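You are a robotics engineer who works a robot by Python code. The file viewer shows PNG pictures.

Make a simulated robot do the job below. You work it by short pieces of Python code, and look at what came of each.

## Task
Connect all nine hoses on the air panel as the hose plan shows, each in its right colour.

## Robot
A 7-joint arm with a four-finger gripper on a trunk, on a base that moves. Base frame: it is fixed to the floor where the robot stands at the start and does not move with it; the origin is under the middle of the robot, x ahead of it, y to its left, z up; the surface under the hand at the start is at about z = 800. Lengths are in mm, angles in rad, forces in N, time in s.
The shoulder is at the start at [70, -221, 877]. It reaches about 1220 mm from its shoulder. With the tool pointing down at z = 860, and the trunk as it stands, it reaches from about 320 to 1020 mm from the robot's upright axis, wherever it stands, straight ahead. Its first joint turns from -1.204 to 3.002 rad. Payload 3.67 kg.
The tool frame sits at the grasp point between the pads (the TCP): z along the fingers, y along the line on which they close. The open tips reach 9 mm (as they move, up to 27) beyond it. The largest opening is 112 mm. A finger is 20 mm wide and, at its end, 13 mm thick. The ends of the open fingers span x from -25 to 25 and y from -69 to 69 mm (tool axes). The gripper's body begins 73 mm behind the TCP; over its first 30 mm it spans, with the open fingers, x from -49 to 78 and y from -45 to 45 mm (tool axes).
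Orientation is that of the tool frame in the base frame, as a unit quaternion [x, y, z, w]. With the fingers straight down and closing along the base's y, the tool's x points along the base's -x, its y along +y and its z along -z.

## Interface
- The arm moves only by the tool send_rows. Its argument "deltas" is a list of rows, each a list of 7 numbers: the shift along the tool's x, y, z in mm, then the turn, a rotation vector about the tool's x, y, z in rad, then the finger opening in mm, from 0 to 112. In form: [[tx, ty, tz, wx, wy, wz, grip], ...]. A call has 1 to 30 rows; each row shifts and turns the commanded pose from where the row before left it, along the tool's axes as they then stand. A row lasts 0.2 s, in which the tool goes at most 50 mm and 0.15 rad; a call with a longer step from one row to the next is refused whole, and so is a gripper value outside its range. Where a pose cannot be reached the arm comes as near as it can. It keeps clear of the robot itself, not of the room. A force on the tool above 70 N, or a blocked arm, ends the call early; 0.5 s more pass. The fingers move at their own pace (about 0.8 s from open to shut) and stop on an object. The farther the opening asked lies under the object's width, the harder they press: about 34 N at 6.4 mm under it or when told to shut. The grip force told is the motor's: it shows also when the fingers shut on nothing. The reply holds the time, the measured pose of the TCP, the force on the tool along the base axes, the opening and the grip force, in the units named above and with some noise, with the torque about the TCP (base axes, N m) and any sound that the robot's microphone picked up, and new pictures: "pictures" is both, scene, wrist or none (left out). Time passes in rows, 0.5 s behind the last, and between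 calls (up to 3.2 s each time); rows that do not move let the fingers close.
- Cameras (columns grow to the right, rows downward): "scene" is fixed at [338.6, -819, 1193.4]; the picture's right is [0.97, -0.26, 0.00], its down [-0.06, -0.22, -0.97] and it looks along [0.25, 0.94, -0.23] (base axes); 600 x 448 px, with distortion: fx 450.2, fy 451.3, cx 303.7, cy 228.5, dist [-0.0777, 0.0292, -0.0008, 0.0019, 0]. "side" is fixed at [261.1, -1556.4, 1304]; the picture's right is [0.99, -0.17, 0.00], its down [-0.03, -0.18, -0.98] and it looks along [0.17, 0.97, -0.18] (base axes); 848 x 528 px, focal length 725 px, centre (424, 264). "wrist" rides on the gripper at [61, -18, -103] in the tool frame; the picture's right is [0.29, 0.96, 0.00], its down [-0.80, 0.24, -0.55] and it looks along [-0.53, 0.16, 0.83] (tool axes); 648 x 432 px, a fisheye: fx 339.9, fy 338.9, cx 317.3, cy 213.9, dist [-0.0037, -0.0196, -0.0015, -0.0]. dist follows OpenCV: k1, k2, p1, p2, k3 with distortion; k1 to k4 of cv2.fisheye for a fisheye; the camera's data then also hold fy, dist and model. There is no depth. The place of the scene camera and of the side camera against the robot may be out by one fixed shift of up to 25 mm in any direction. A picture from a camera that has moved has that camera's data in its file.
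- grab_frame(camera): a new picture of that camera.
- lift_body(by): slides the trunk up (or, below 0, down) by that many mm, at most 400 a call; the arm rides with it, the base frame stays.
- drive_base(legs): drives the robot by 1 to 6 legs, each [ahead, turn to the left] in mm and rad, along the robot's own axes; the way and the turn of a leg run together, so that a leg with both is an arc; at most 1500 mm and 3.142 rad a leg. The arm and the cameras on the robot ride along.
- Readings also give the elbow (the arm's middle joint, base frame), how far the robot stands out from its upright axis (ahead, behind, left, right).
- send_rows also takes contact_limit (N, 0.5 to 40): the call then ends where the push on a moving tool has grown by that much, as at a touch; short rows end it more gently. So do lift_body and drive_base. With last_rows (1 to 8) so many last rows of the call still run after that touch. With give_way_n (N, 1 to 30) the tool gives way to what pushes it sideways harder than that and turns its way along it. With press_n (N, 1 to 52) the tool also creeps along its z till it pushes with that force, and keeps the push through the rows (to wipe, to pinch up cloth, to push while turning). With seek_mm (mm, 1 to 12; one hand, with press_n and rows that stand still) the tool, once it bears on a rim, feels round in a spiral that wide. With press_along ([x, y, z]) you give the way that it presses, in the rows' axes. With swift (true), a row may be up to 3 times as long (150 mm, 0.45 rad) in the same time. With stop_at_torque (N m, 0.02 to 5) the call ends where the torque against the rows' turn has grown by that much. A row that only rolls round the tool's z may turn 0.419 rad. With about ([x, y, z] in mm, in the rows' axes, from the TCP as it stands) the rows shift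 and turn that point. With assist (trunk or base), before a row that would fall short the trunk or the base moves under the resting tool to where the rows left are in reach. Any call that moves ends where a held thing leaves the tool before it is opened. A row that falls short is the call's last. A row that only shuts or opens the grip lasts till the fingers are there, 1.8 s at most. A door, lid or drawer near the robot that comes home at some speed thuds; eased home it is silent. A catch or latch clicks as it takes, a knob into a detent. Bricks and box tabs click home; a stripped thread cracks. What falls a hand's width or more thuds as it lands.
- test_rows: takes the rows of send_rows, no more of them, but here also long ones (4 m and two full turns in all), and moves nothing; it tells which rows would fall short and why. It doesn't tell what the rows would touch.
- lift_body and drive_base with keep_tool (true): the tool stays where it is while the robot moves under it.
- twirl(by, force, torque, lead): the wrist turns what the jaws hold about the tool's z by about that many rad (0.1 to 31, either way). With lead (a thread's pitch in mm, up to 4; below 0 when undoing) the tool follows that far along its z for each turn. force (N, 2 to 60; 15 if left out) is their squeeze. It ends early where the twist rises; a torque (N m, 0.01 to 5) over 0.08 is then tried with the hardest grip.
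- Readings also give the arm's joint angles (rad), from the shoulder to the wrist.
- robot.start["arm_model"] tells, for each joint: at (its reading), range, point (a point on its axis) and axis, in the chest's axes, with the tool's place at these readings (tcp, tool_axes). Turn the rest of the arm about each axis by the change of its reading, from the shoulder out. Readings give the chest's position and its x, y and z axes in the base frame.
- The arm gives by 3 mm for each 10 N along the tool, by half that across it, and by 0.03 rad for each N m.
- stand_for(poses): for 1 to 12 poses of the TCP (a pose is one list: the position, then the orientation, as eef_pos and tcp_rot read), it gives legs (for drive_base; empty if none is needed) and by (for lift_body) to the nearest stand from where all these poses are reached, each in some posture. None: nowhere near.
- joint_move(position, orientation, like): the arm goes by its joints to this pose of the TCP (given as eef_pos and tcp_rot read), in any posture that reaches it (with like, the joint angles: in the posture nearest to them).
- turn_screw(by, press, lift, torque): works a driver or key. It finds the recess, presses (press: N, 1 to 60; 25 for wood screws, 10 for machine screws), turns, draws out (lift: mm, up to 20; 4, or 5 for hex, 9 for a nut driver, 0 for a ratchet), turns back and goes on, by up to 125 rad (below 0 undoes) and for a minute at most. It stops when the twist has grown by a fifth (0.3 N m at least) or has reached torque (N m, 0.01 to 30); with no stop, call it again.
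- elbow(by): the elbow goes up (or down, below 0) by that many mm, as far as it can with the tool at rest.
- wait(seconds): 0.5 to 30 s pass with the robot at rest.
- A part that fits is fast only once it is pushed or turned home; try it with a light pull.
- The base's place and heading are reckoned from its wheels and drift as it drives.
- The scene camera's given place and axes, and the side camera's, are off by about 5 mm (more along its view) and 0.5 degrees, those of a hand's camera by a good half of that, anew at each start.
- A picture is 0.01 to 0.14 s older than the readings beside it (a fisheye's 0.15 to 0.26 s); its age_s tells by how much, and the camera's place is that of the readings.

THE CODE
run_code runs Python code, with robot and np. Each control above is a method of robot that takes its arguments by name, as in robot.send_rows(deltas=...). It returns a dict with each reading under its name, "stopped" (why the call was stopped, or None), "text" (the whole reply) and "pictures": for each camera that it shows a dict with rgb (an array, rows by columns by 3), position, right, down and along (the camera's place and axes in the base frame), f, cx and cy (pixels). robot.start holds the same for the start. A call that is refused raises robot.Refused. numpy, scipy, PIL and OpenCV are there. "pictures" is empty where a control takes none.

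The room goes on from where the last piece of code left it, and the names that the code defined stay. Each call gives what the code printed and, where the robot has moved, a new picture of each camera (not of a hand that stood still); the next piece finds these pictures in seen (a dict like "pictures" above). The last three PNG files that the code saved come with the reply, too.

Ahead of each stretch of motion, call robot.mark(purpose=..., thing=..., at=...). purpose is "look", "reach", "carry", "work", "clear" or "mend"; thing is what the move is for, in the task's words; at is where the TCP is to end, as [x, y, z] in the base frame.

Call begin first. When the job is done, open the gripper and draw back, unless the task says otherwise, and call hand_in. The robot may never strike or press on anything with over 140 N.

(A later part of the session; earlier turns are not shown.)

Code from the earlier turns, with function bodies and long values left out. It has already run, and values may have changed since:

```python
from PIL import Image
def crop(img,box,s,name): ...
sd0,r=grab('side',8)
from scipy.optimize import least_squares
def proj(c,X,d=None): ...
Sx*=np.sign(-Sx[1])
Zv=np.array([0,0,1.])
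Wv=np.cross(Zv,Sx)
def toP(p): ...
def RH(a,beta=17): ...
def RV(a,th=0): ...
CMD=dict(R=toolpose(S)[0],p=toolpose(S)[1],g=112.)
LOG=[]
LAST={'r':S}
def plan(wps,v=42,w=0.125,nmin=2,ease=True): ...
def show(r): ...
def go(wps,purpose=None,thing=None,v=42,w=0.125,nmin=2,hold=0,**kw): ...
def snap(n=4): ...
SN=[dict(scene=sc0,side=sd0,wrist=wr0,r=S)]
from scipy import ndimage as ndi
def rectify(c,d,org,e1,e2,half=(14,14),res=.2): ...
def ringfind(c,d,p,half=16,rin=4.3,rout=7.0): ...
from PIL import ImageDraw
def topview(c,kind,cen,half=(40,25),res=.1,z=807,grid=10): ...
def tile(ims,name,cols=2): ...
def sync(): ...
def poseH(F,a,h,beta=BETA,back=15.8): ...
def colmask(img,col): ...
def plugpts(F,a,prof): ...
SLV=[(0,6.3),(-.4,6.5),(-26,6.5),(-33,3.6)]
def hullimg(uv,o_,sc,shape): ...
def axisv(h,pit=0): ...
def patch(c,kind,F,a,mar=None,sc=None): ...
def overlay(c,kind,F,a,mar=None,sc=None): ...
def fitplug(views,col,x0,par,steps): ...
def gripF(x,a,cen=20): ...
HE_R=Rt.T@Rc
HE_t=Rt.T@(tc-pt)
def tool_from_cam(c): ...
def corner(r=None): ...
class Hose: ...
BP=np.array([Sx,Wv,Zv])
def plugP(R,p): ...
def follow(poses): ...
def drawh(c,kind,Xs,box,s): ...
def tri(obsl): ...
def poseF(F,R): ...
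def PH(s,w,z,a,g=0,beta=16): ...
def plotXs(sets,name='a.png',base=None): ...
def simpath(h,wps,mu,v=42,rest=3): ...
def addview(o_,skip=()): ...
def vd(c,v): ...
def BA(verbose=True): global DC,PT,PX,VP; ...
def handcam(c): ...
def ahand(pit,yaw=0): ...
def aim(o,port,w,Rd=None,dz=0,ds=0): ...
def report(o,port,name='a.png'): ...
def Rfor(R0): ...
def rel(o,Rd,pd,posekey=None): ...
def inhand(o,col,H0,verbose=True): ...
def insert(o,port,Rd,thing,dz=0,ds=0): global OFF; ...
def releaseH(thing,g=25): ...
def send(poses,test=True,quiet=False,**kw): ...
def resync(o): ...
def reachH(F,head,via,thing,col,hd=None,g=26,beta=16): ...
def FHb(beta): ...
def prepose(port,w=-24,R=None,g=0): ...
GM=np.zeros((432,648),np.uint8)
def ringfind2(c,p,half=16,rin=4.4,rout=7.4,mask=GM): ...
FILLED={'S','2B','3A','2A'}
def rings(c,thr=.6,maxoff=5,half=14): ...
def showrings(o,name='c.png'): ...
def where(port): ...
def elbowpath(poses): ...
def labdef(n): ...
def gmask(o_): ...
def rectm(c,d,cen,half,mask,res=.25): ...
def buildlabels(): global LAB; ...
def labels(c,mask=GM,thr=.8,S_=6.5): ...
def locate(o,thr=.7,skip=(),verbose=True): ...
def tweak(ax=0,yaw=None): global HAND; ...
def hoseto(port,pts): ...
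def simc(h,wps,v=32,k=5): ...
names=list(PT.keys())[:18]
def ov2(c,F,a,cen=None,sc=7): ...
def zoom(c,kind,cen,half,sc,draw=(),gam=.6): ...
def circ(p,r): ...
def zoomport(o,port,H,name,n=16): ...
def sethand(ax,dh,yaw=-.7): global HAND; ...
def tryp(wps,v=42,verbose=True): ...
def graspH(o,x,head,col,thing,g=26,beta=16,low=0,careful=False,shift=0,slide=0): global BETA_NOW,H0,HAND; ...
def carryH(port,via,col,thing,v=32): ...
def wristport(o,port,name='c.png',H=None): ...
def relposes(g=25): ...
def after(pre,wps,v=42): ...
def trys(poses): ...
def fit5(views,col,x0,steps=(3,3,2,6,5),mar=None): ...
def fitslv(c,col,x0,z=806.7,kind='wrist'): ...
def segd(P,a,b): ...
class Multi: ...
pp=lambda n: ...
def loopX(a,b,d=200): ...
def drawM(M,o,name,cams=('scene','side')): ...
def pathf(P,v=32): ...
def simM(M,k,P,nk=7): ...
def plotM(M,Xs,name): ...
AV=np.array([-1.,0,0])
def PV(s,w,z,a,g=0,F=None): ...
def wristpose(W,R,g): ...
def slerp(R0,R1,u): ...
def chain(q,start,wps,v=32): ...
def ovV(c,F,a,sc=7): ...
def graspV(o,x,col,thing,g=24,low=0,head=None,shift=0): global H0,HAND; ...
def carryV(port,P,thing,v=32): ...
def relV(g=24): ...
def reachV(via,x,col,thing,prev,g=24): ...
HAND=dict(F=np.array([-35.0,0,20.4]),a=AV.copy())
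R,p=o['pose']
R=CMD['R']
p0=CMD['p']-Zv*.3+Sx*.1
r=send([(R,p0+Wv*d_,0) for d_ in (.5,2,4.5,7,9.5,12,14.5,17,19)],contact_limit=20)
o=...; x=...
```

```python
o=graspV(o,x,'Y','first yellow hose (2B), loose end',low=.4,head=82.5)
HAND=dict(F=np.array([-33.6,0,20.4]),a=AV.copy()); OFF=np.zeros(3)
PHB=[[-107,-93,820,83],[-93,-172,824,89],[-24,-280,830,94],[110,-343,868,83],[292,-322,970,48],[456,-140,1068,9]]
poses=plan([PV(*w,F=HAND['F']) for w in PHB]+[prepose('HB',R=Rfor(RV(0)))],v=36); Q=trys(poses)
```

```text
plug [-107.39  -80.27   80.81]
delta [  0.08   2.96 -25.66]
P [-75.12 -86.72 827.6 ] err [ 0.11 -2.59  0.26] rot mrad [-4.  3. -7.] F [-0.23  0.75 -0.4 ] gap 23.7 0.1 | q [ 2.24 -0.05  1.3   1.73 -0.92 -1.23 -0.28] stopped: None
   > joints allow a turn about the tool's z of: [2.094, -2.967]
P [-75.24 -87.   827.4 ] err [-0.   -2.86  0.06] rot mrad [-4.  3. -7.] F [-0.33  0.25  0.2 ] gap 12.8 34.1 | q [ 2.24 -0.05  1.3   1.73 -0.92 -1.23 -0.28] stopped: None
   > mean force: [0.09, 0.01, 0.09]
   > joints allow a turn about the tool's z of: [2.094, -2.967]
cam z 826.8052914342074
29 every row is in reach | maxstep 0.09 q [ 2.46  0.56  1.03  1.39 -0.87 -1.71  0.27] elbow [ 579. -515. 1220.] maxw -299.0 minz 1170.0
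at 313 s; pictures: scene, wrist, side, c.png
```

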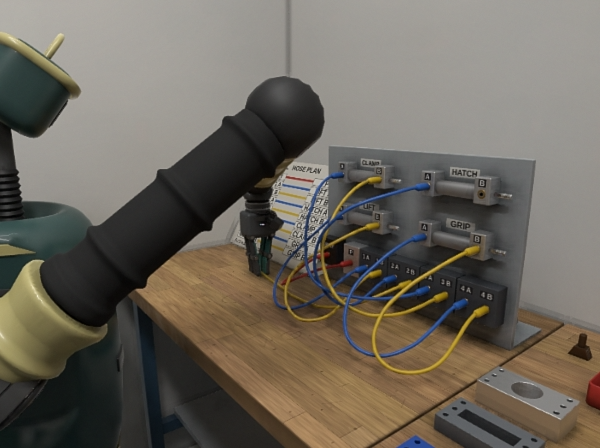

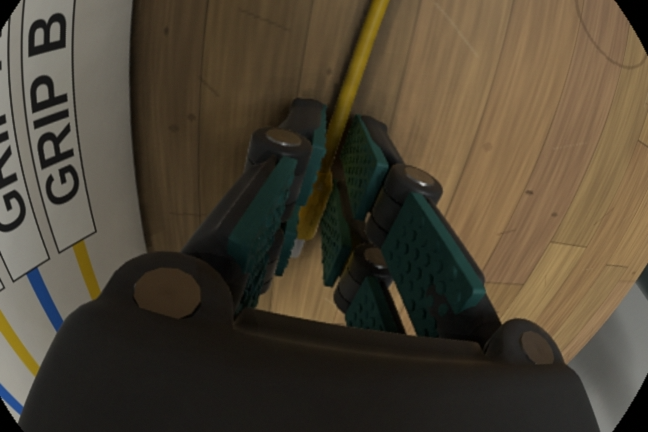

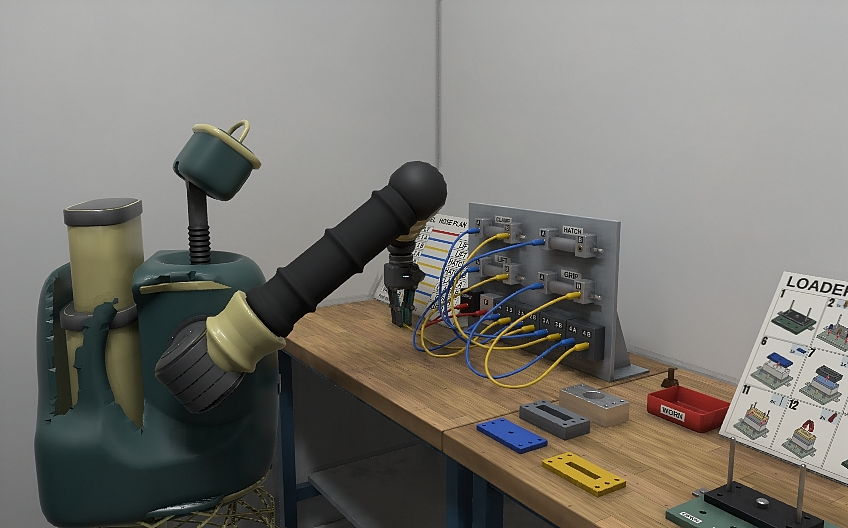

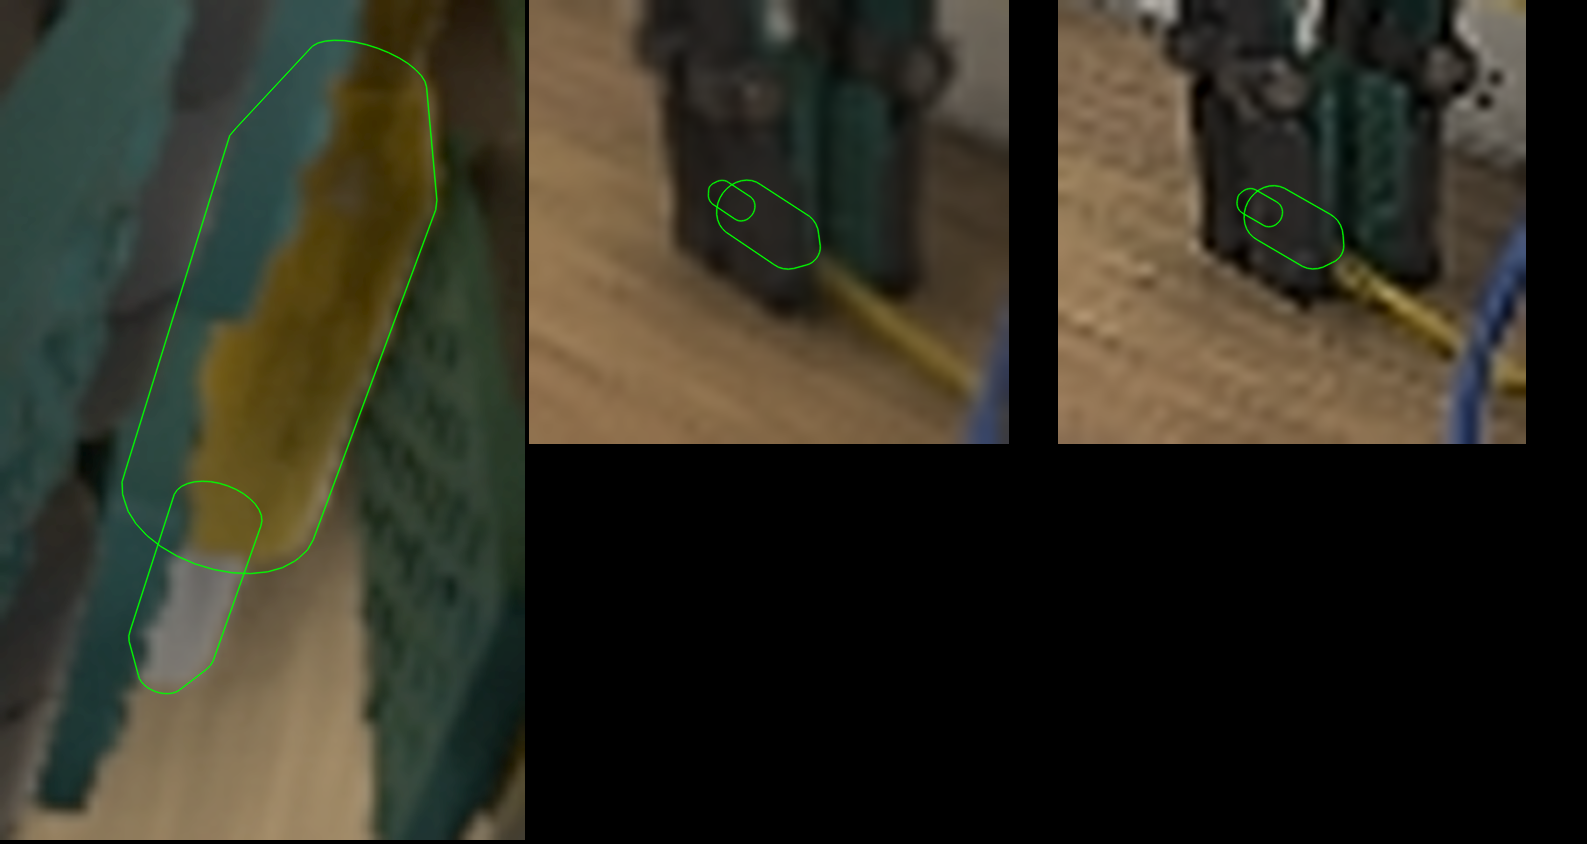

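```python
HAND=dict(F=np.array([-31.8,0,20.6]),a=AV.copy())
o=carryV('HB',PHB,'first yellow hose (2B), loose end to HATCH B',v=36)
```

```text
29 every row is in reach | maxstep 0.09 q [ 2.46  0.56  1.03  1.39 -0.87 -1.72  0.27] elbow [ 578. -513. 1220.] maxw -298.0 minz 1171.0
P [ 479.13  -49.67 1092.  ] err [-0.5   3.66  2.07] rot mrad [ 0.  0. -0.] F [-0.46  0.2  -0.8 ] gap 12.8 33.8 | q [ 2.46  0.55  1.03  1.38 -0.86 -1.72  0.27] stopped: None
   > joints allow a turn about the tool's z of: [3.491, -3.316]
locate rings [] labels [] off [0. 0. 0.] [0. 0. 0.] cost 0.0
plug-port [  0.53 -20.52   1.47] axis deg [-0.1   0.18]
at 319 s; pictures: scene, wrist, side, a.png, d.png
```

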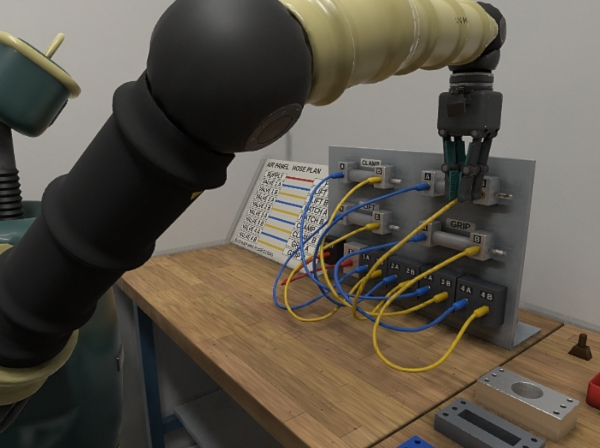

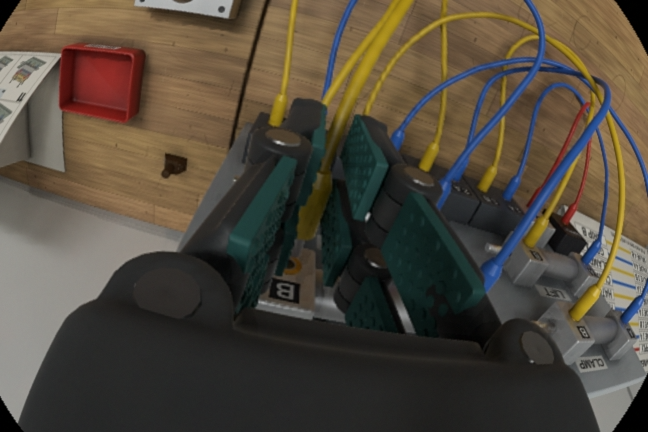

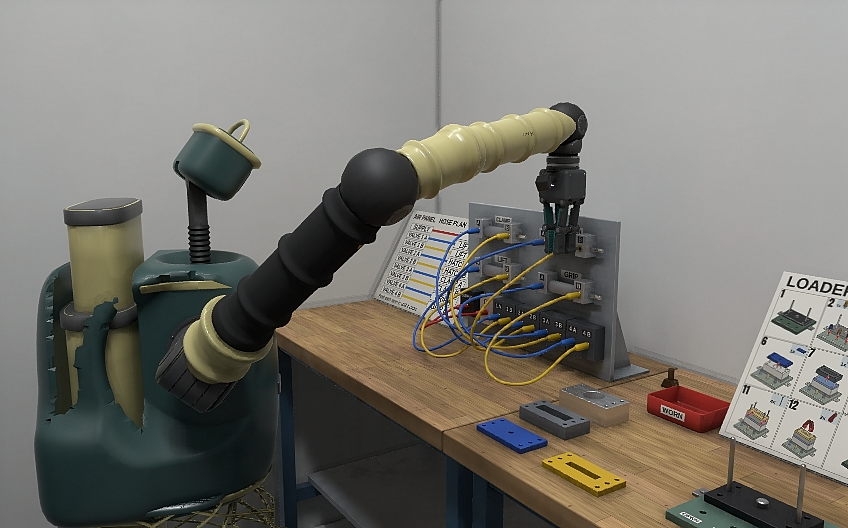

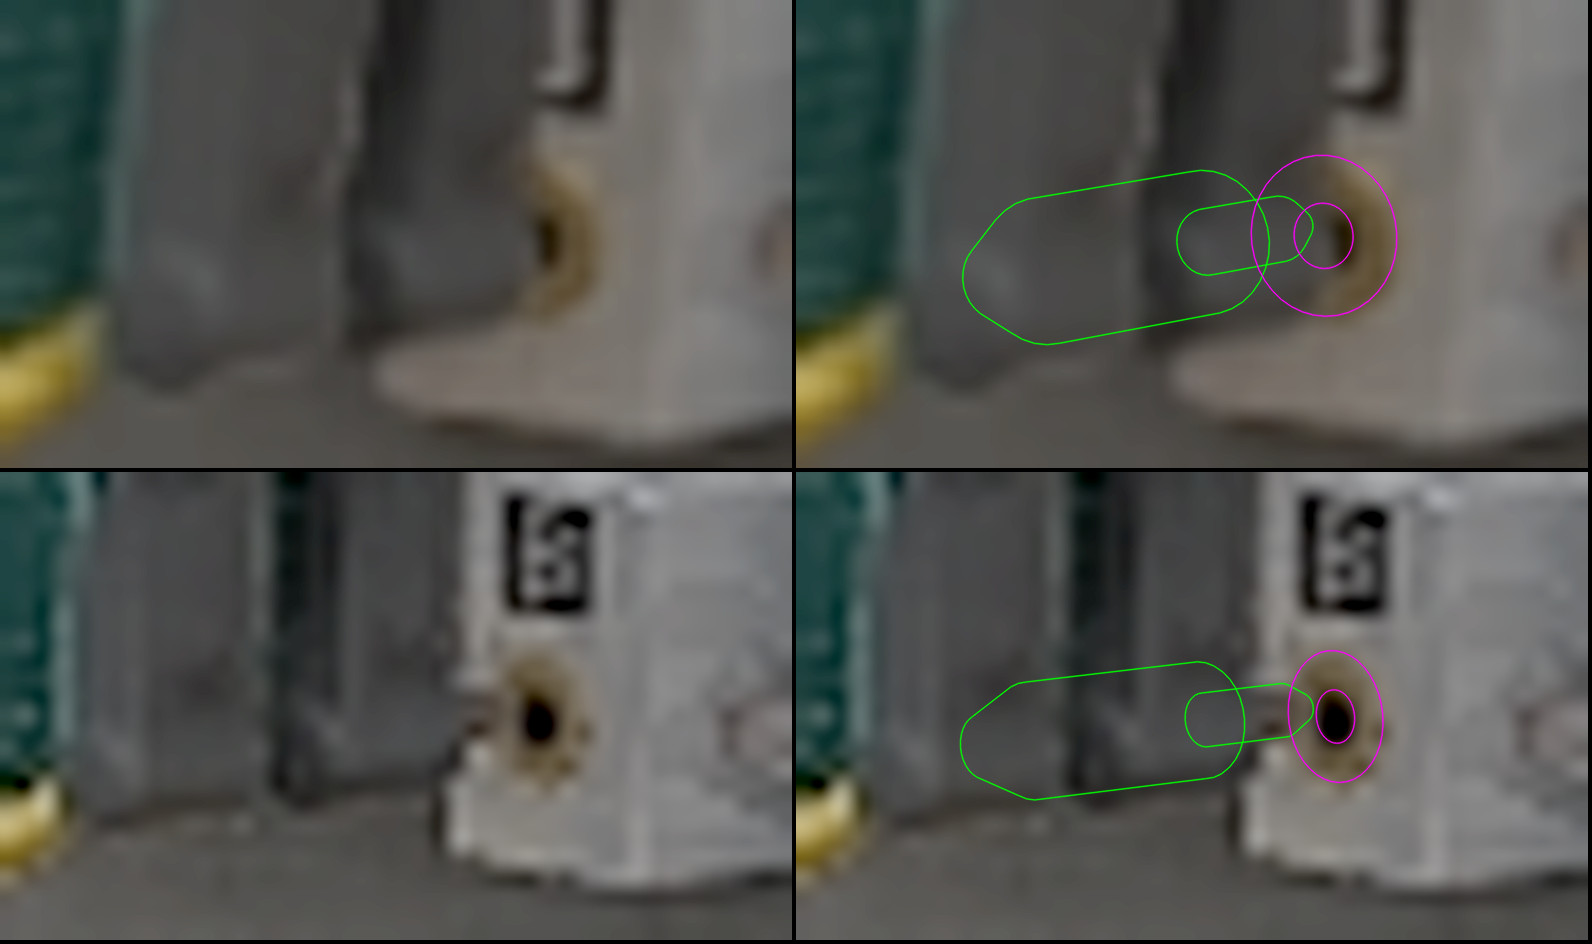

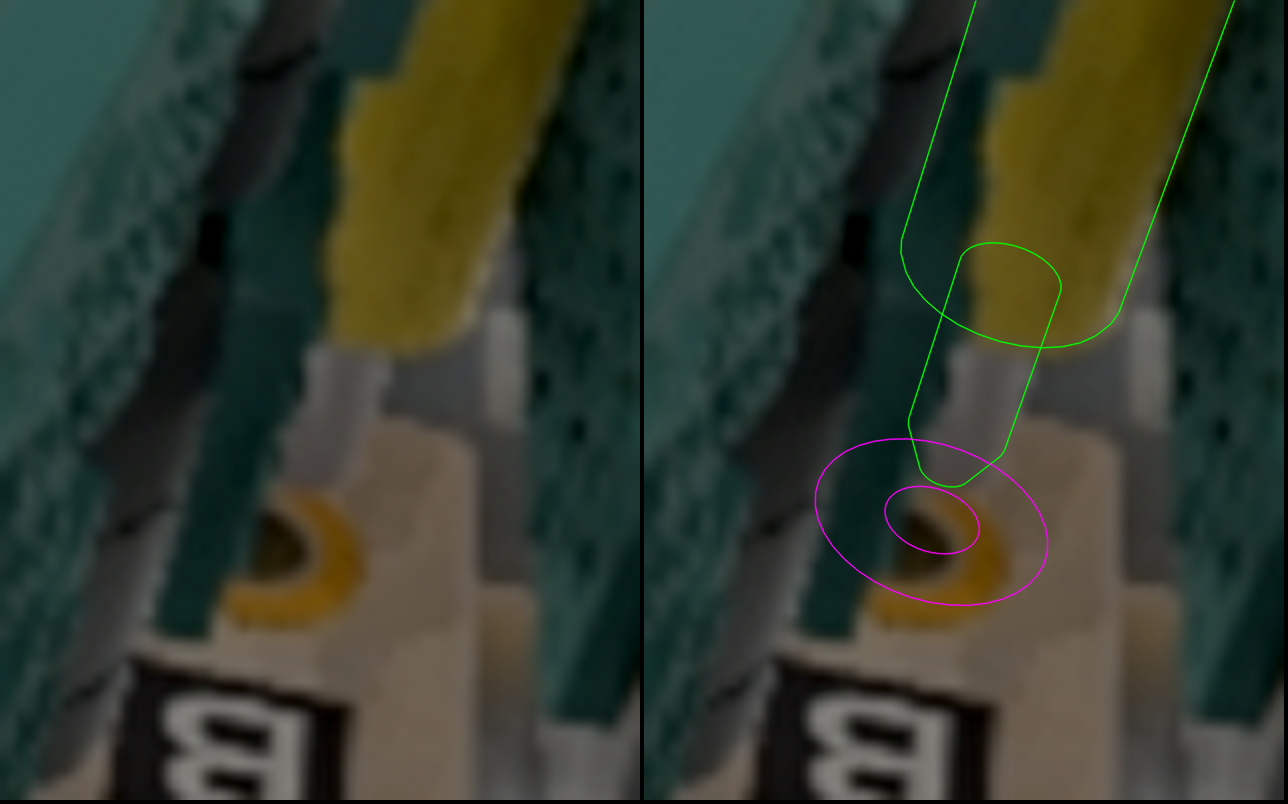

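```python
def ownmask(c):
    f=c['rgb'].astype(float); green=(f[...,1]>f[...,0]+6)&(f[...,1]>f[...,2]-4); m=GM.copy().astype(float)
    m[255:312,268:318]=ndi.binary_dilation(green,iterations=1)[255:312,268:318]; return m
def portpx(oo,port):
    c=oo['wrist']; m=ownmask(c); uv,sc_,off,vis,fr=ringfind2(c,PT[port],16,mask=m); lb=labels(c,mask=m,thr=.6)
    print(port,'ring',np.round(off,2),round(sc_,2),'label',{k:(np.round(v[2],2),round(v[1],2)) for k,v in lb.items()}); return uv,lb.get(port,[None])[0],Image.fromarray(vis).resize((320,320))
pre={}
for s_ in SN:
    for k,t_ in (('CB',266),('HA',283),('CA',302)):
        if 'pose' in s_ and abs(s_['r']['clock']-t_)<1.6 and k not in pre: pre[k]=s_
ims=[]
for k,oo in list(pre.items())+[('HB',o)]:
    uv,ul,im=portpx(oo,k); ims.append(im)
    c=dict(oo['wrist']); R,p=oo['pose']; Rc=R@HE_R; c.update(position=p+R@HE_t,right=Rc[:,0],down=Rc[:,1],along=Rc[:,2])
    for nm,u_,X in (('ring',uv,PT[k]),('label',ul,labdef(k)[0])):
        if u_ is None: continue
        sol=least_squares(lambda d:proj(c,X+Sx*d[0]+Wv*d[1],DC['wrist'])[0]-u_,[0,0]); print('   ',nm,'port shift s,w',sol.x)
tile(ims,'a.png',4)
```

```text
CB ring [1.8 3. ] 0.76 label {'CB': (array([2. , 2.5]), 0.94), 'HA': (array([0.75, 2.75]), 0.98), 'GA': (array([0.75, 3.5 ]), 0.91), 'GB': (array([-0.5 ,  2.75]), 0.76), '2A': (array([2.25, 3.75]), 0.71), '2B': (array([1.75, 4.  ]), 0.7)}
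    ring port shift s,w [-0.82  0.32]
    label port shift s,w [-0.57  0.12]
HA ring [1.2 3.2] 0.93 label {'CA': (array([4.  , 3.25]), 0.86), 'HA': (array([1.25, 3.  ]), 0.97), 'HB': (array([-0.75,  2.5 ]), 0.97), 'GB': (array([-0.75,  3.25]), 0.87), '3B': (array([0.5 , 4.25]), 0.77), '4A': (array([-0.25,  4.  ]), 0.84)}
    ring port shift s,w [0.5  0.28]
    label port shift s,w [0.53 0.35]
CA ring [1.6 2.2] 0.84 label {'CA': (array([1.75, 2.  ]), 0.98), 'CB': (array([0.25, 1.25]), 0.98), 'LB': (array([0.25, 2.  ]), 0.86), 'GA': (array([-0.25,  1.75]), 0.84), '1A': (array([1.5, 2.5]), 0.81)}
    ring port shift s,w [-0.    0.97]
    label port shift s,w [0.15 1.09]
HB ring [1.4 3. ] 0.56 label {'HB': (array([1.75, 2.  ]), 0.91)}
    ring port shift s,w [0.95 2.68]
    label port shift s,w [1.41 2.05]
at 319 s; pictures: a.png
```

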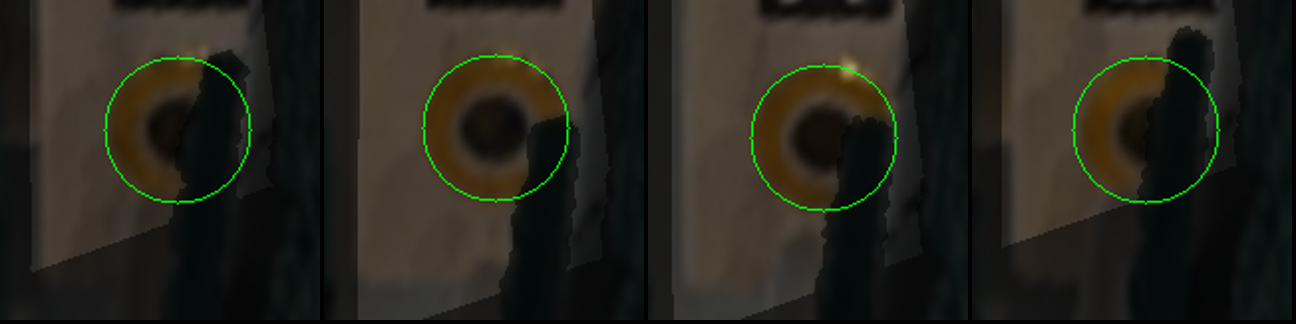

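```python
R,p=o['pose']; o['pose']=(R,p-1.4*Sx-2.8*Wv+.8*Zv)
resync(o); ok=insert(o,'HB',Rfor(RV(0)),'first yellow hose into HATCH B',dz=-.2,ds=.2); print(ok)
```

```text
P [ 481.47  -36.44 1090.9 ] err [-0.81 -1.15  0.57] rot mrad [ 3.  4. 10.] F [-2.72 -3.85  1.9 ] gap 12.8 34.4 | q [ 2.43  0.53  1.04  1.34 -0.87 -1.72  0.25] stopped: stopped in row 7: the force on the tool changed by as much as was asked; the commanded pose now lies on the row's line, as far along as the tool got
   > joints allow a turn about the tool's z of: [3.491, -3.316]
   > stopped in row 7: the force on the tool changed by as much as was asked; the commanded pose now lies on the row's line, as far along as the tool got
  at [ 1.11 -6.58  1.35]
NOT ENTERED
False
at 321 s; pictures: scene, wrist, side
```

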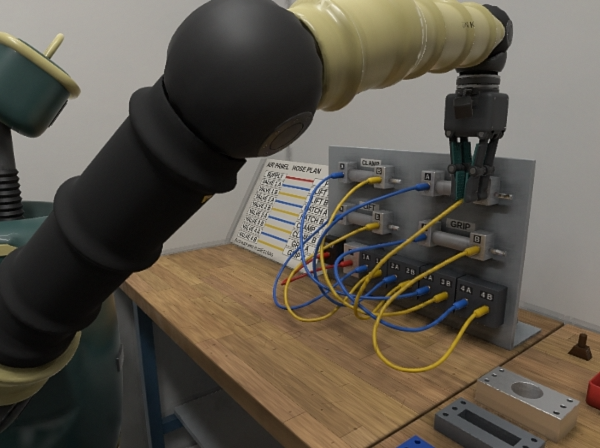

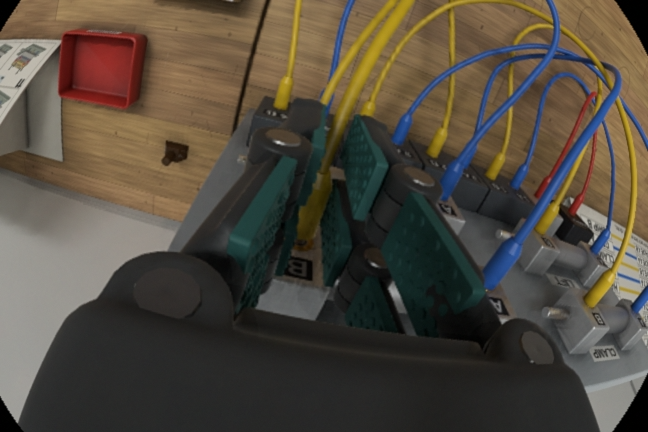

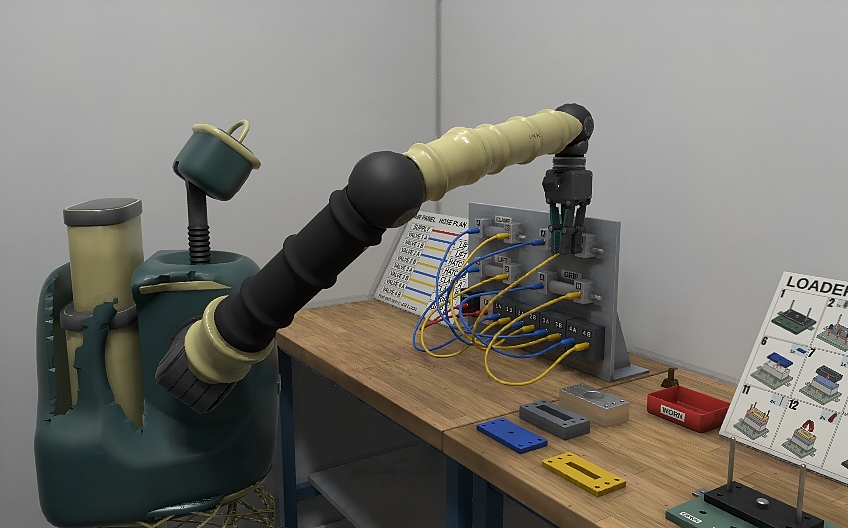

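```python
R=CMD['R']; p0=CMD['p']
robot.mark(purpose='work',thing='first yellow hose into HATCH B',at=list(p0+Wv*8))
r=send([(R,p0+Wv*d_,0) for d_ in (1.5,4,6.5,9,11.5,13.5)],contact_limit=18); print(where('HB'),'snap' in r['text'])
```

```text
P [ 481.13  -29.56 1092.4 ] err [ 0.09 -1.7   0.51] rot mrad [-16.   1.   4.] F [ 0.31 -5.67  1.7 ] gap 12.8 33.3 | q [ 2.43  0.51  1.03  1.31 -0.86 -1.74  0.24] stopped: stopped in row 6: the force on the tool changed by as much as was asked; the commanded pose now lies on the row's line, as far along as the tool got
   > joints allow a turn about the tool's z of: [3.491, -3.316]
   > heard: snap
   > stopped in row 6: the force on the tool changed by as much as was asked; the commanded pose now lies on the row's line, as far along as the tool got
[ 0.68 -0.85  1.42] True
at 323 s; pictures: scene, wrist, side
```

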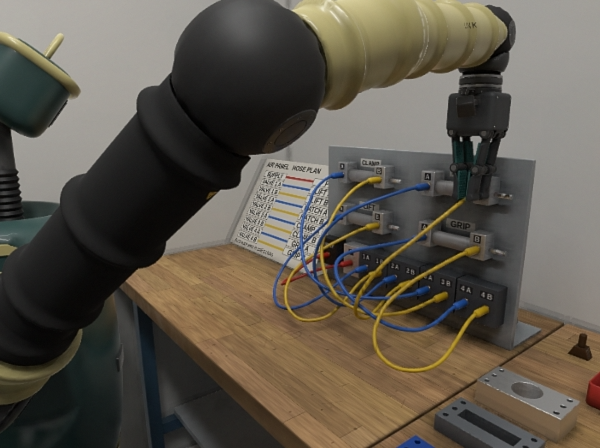

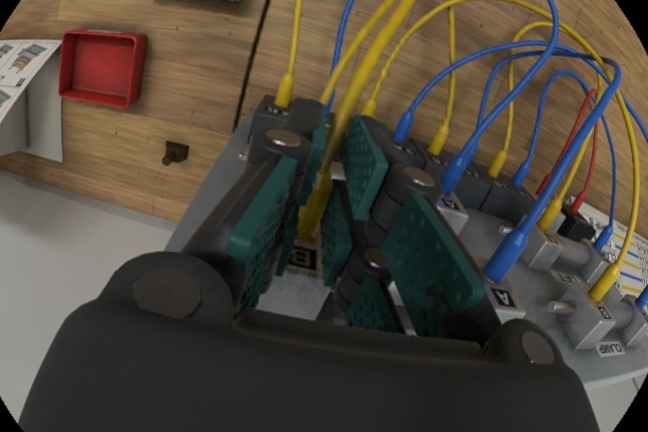

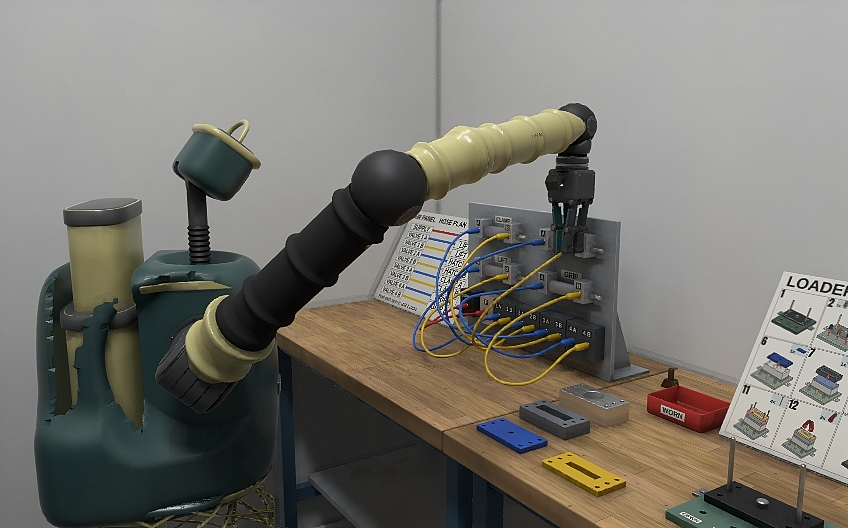

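```python
FILLED.add('HB')
pre=relV(); wps=[PV(462,-60,1122,0,45),PV(380,-170,1135,0,100)]; poses=after(pre,wps); trys(poses)
robot.mark(purpose='clear',thing='first yellow hose',at=[float(v) for v in wps[-1][1]])
r=send(poses+[poses[-1]]*2)
o=snap(10)
crop(o['scene']['rgb'],(250,130,550,390),5,'a.png'); crop(o['side']['rgb'],(390,190,640,400),6,'b.png')
Image.fromarray(o['wrist']['rgb'][::-1,::-1]).resize((1620,1080),Image.LANCZOS).save('c.png')
```

```text
11 every row is in reach | maxstep 0.08 q [ 2.69  0.66  1.09  1.7  -0.72 -1.77  0.5 ] elbow [ 581. -623. 1257.] maxw -494.0 minz 1219.0
P [ 379.54 -202.21 1152.6 ] err [-0.46  0.79 -2.7 ] rot mrad [-4.  3.  6.] F [ 0.09 -0.04  0.1 ] gap 100.0 0.0 | q [ 2.69  0.66  1.08  1.69 -0.71 -1.76  0.49] stopped: None
   > mean force: [-0.39, 0.07, 0.01]
   > joints allow a turn about the tool's z of: [2.793, -3.665]
at 326 s; pictures: scene, wrist, side, a.png, b.png, c.png
```

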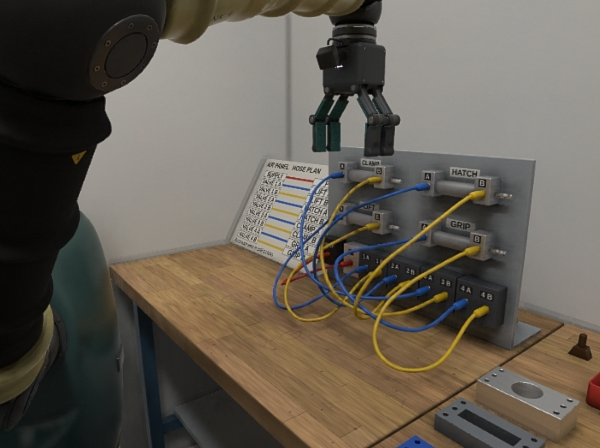

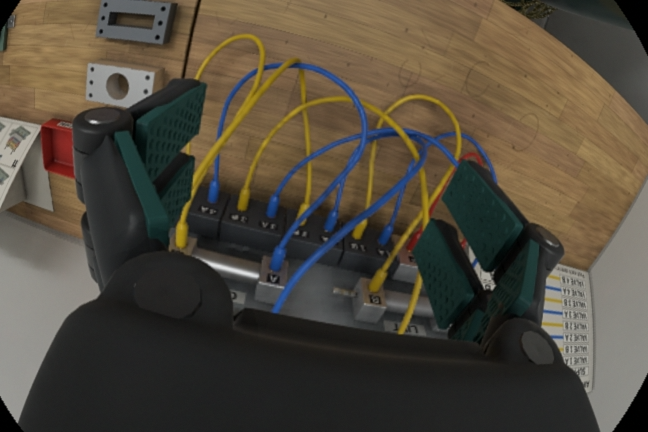

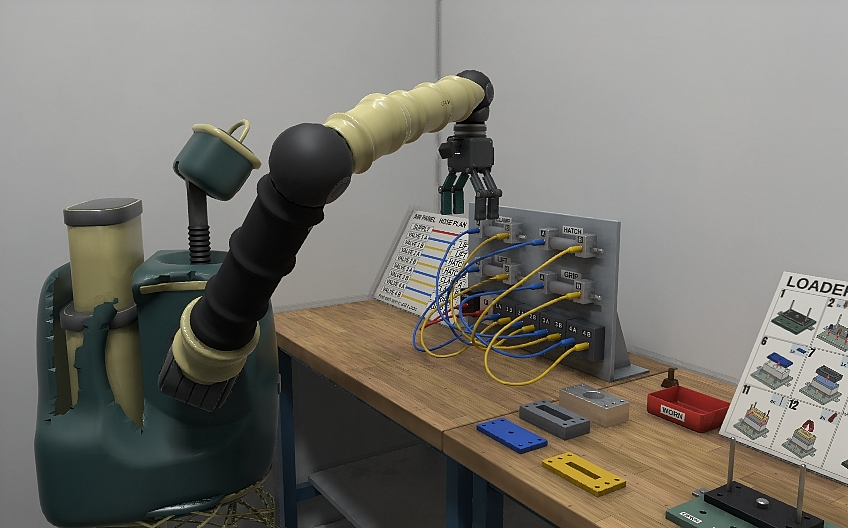

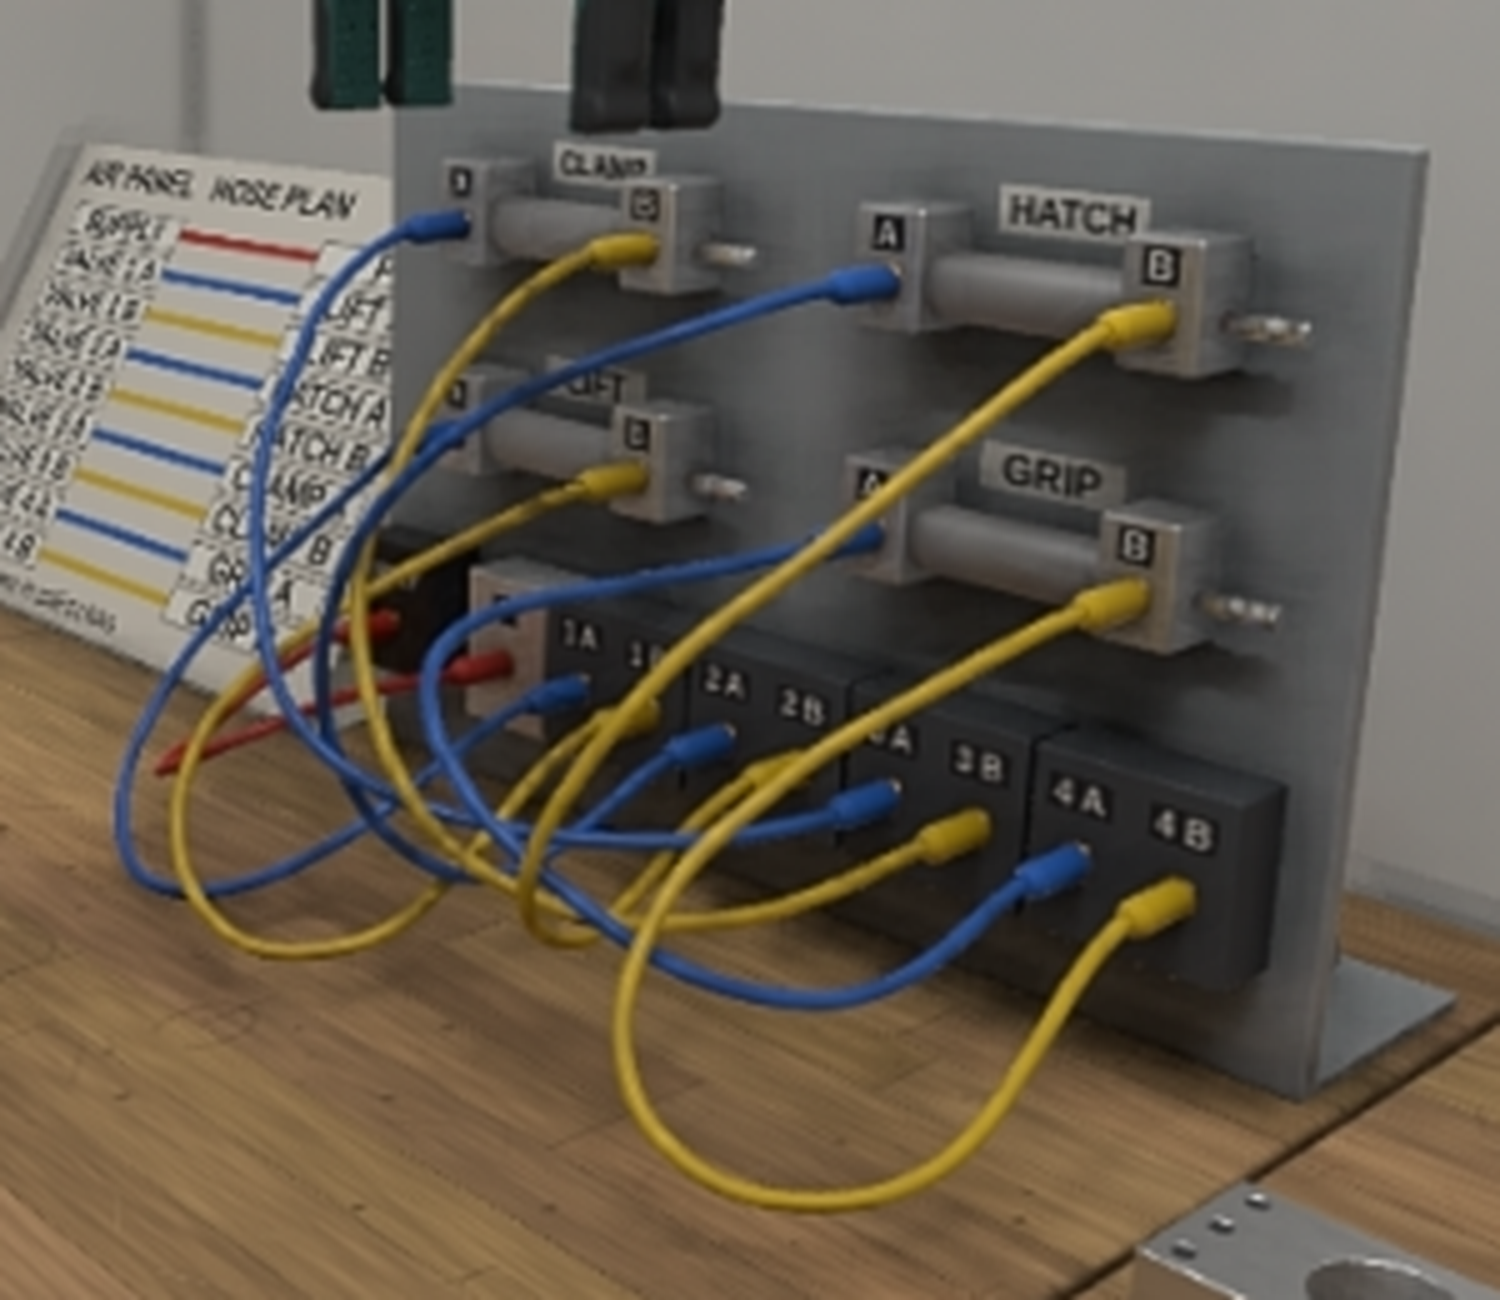

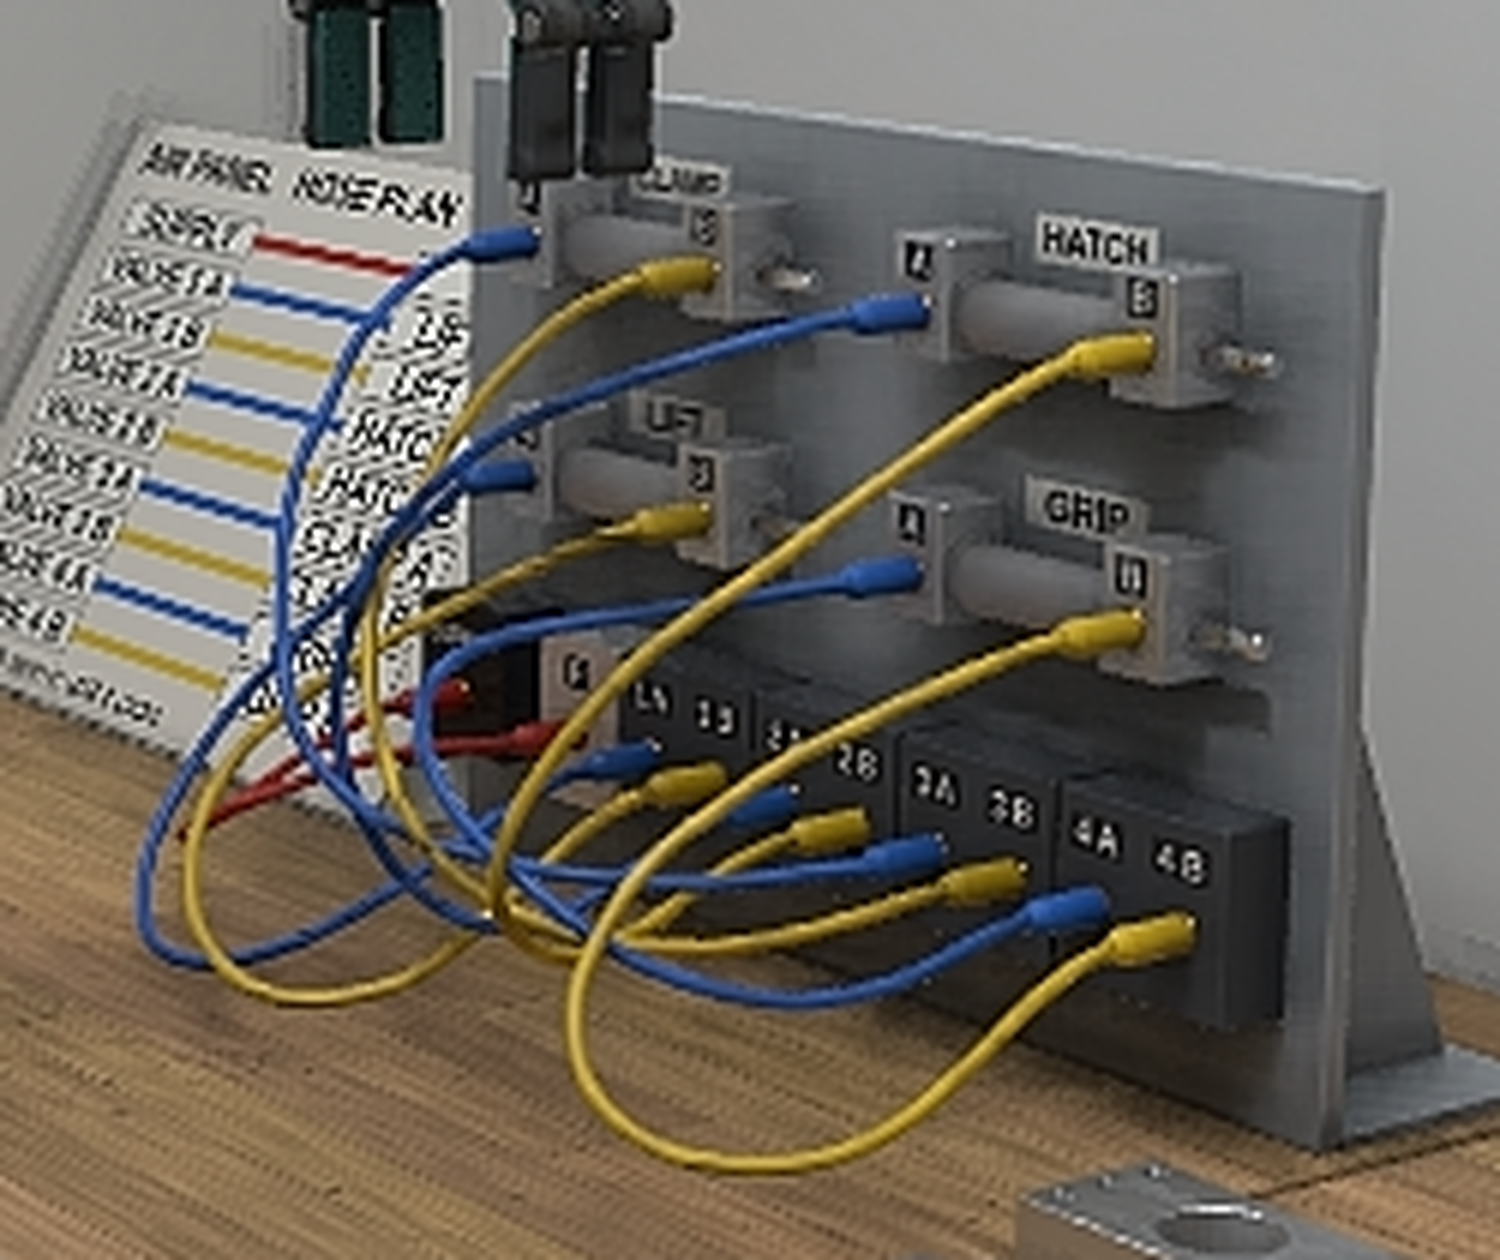

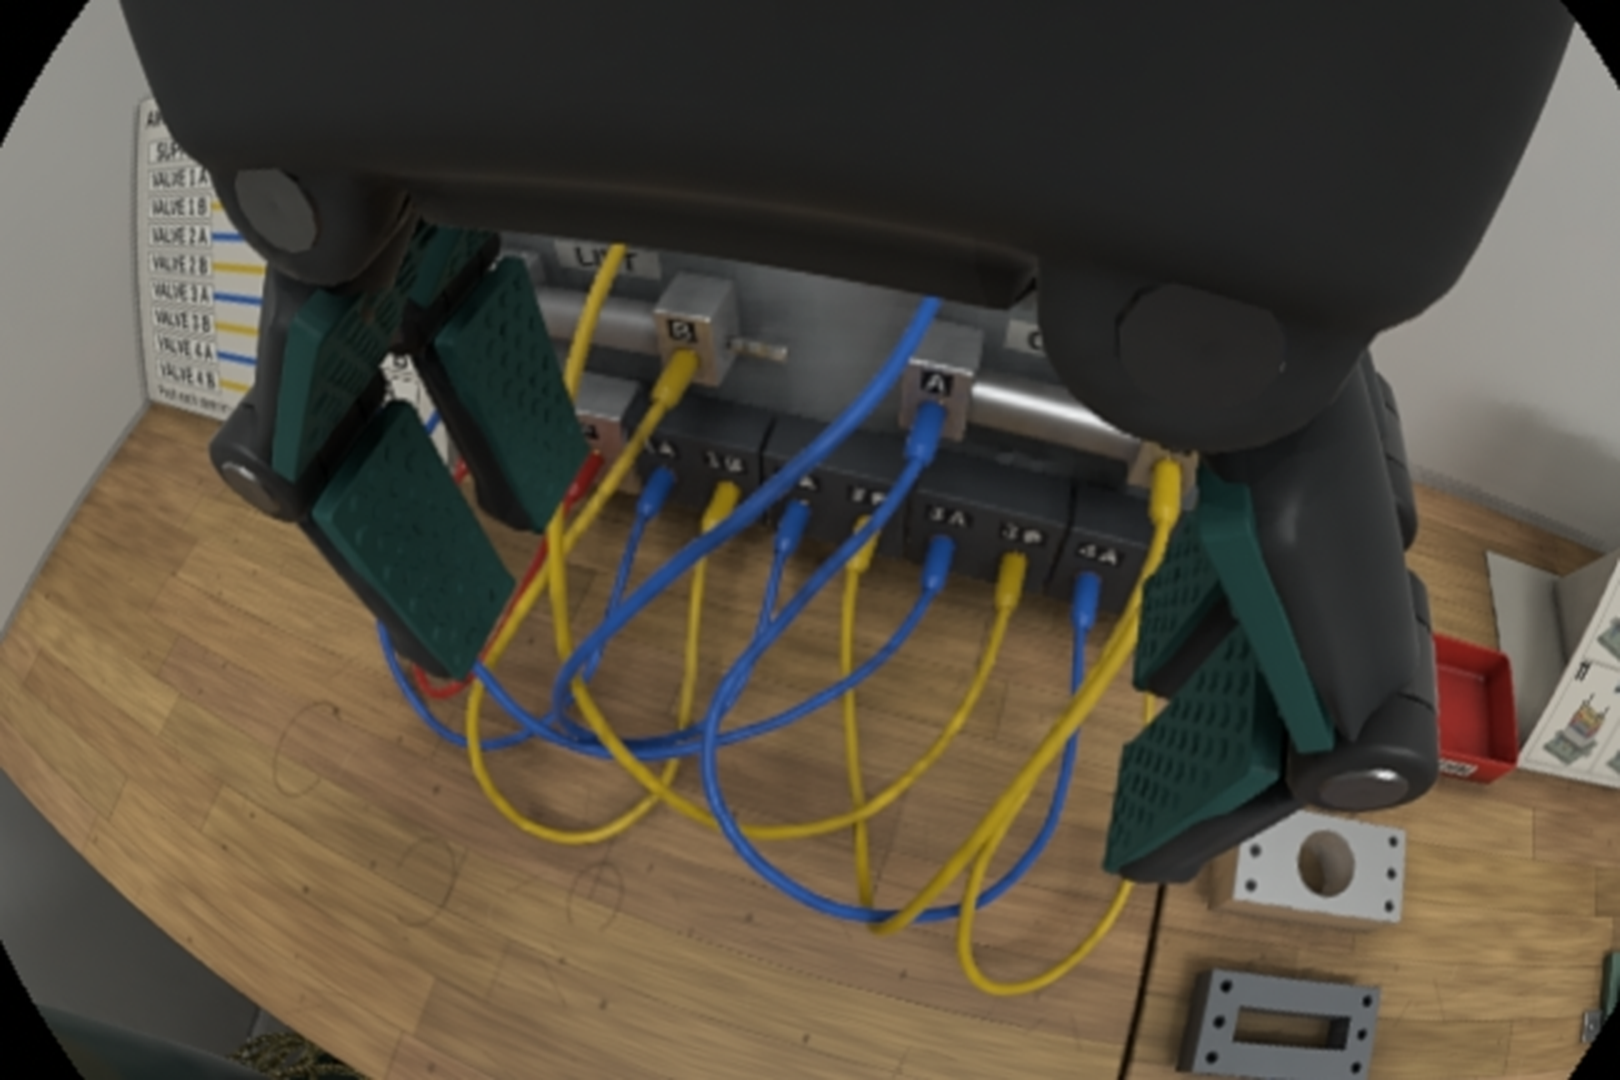

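```python
ims=[]
for n_ in names:
    dr=[(plugpts(PT[n_],Wv,SLV),(0,255,0),1)]
    im=Image.new('RGB',(300,400)); 
    for j,k in enumerate(('scene','side')): im.paste(zoom(o[k],k,PT[n_]-Wv*12,(15,10),10,dr,gam=.8),(0,200*j))
    ImageDraw.Draw(im).text((4,4),n_,fill='white'); ims.append(im)
tile(ims,'a.png',6)
s0=robot.start['pictures']['side']['rgb'] if 'side' in robot.start['pictures'] else sd0['rgb']
tile([Image.fromarray(s0),Image.fromarray(o['side']['rgb']),Image.fromarray(np.clip(np.abs(s0.astype(int)-o['side']['rgb'].astype(int))*3,0,255).astype(np.uint8))],'b.png',2)
print(sum('snap' in r_['text'] for r_ in LOG),[l_ for r_ in LOG for l_ in r_['text'].split('\n') if l_.startswith('heard') and 'snap' not in l_], max(np.linalg.norm(r_['force']) for r_ in LOG))
```

```text
18 [] 27.463794348195954
at 326 s; pictures: a.png, b.png
```

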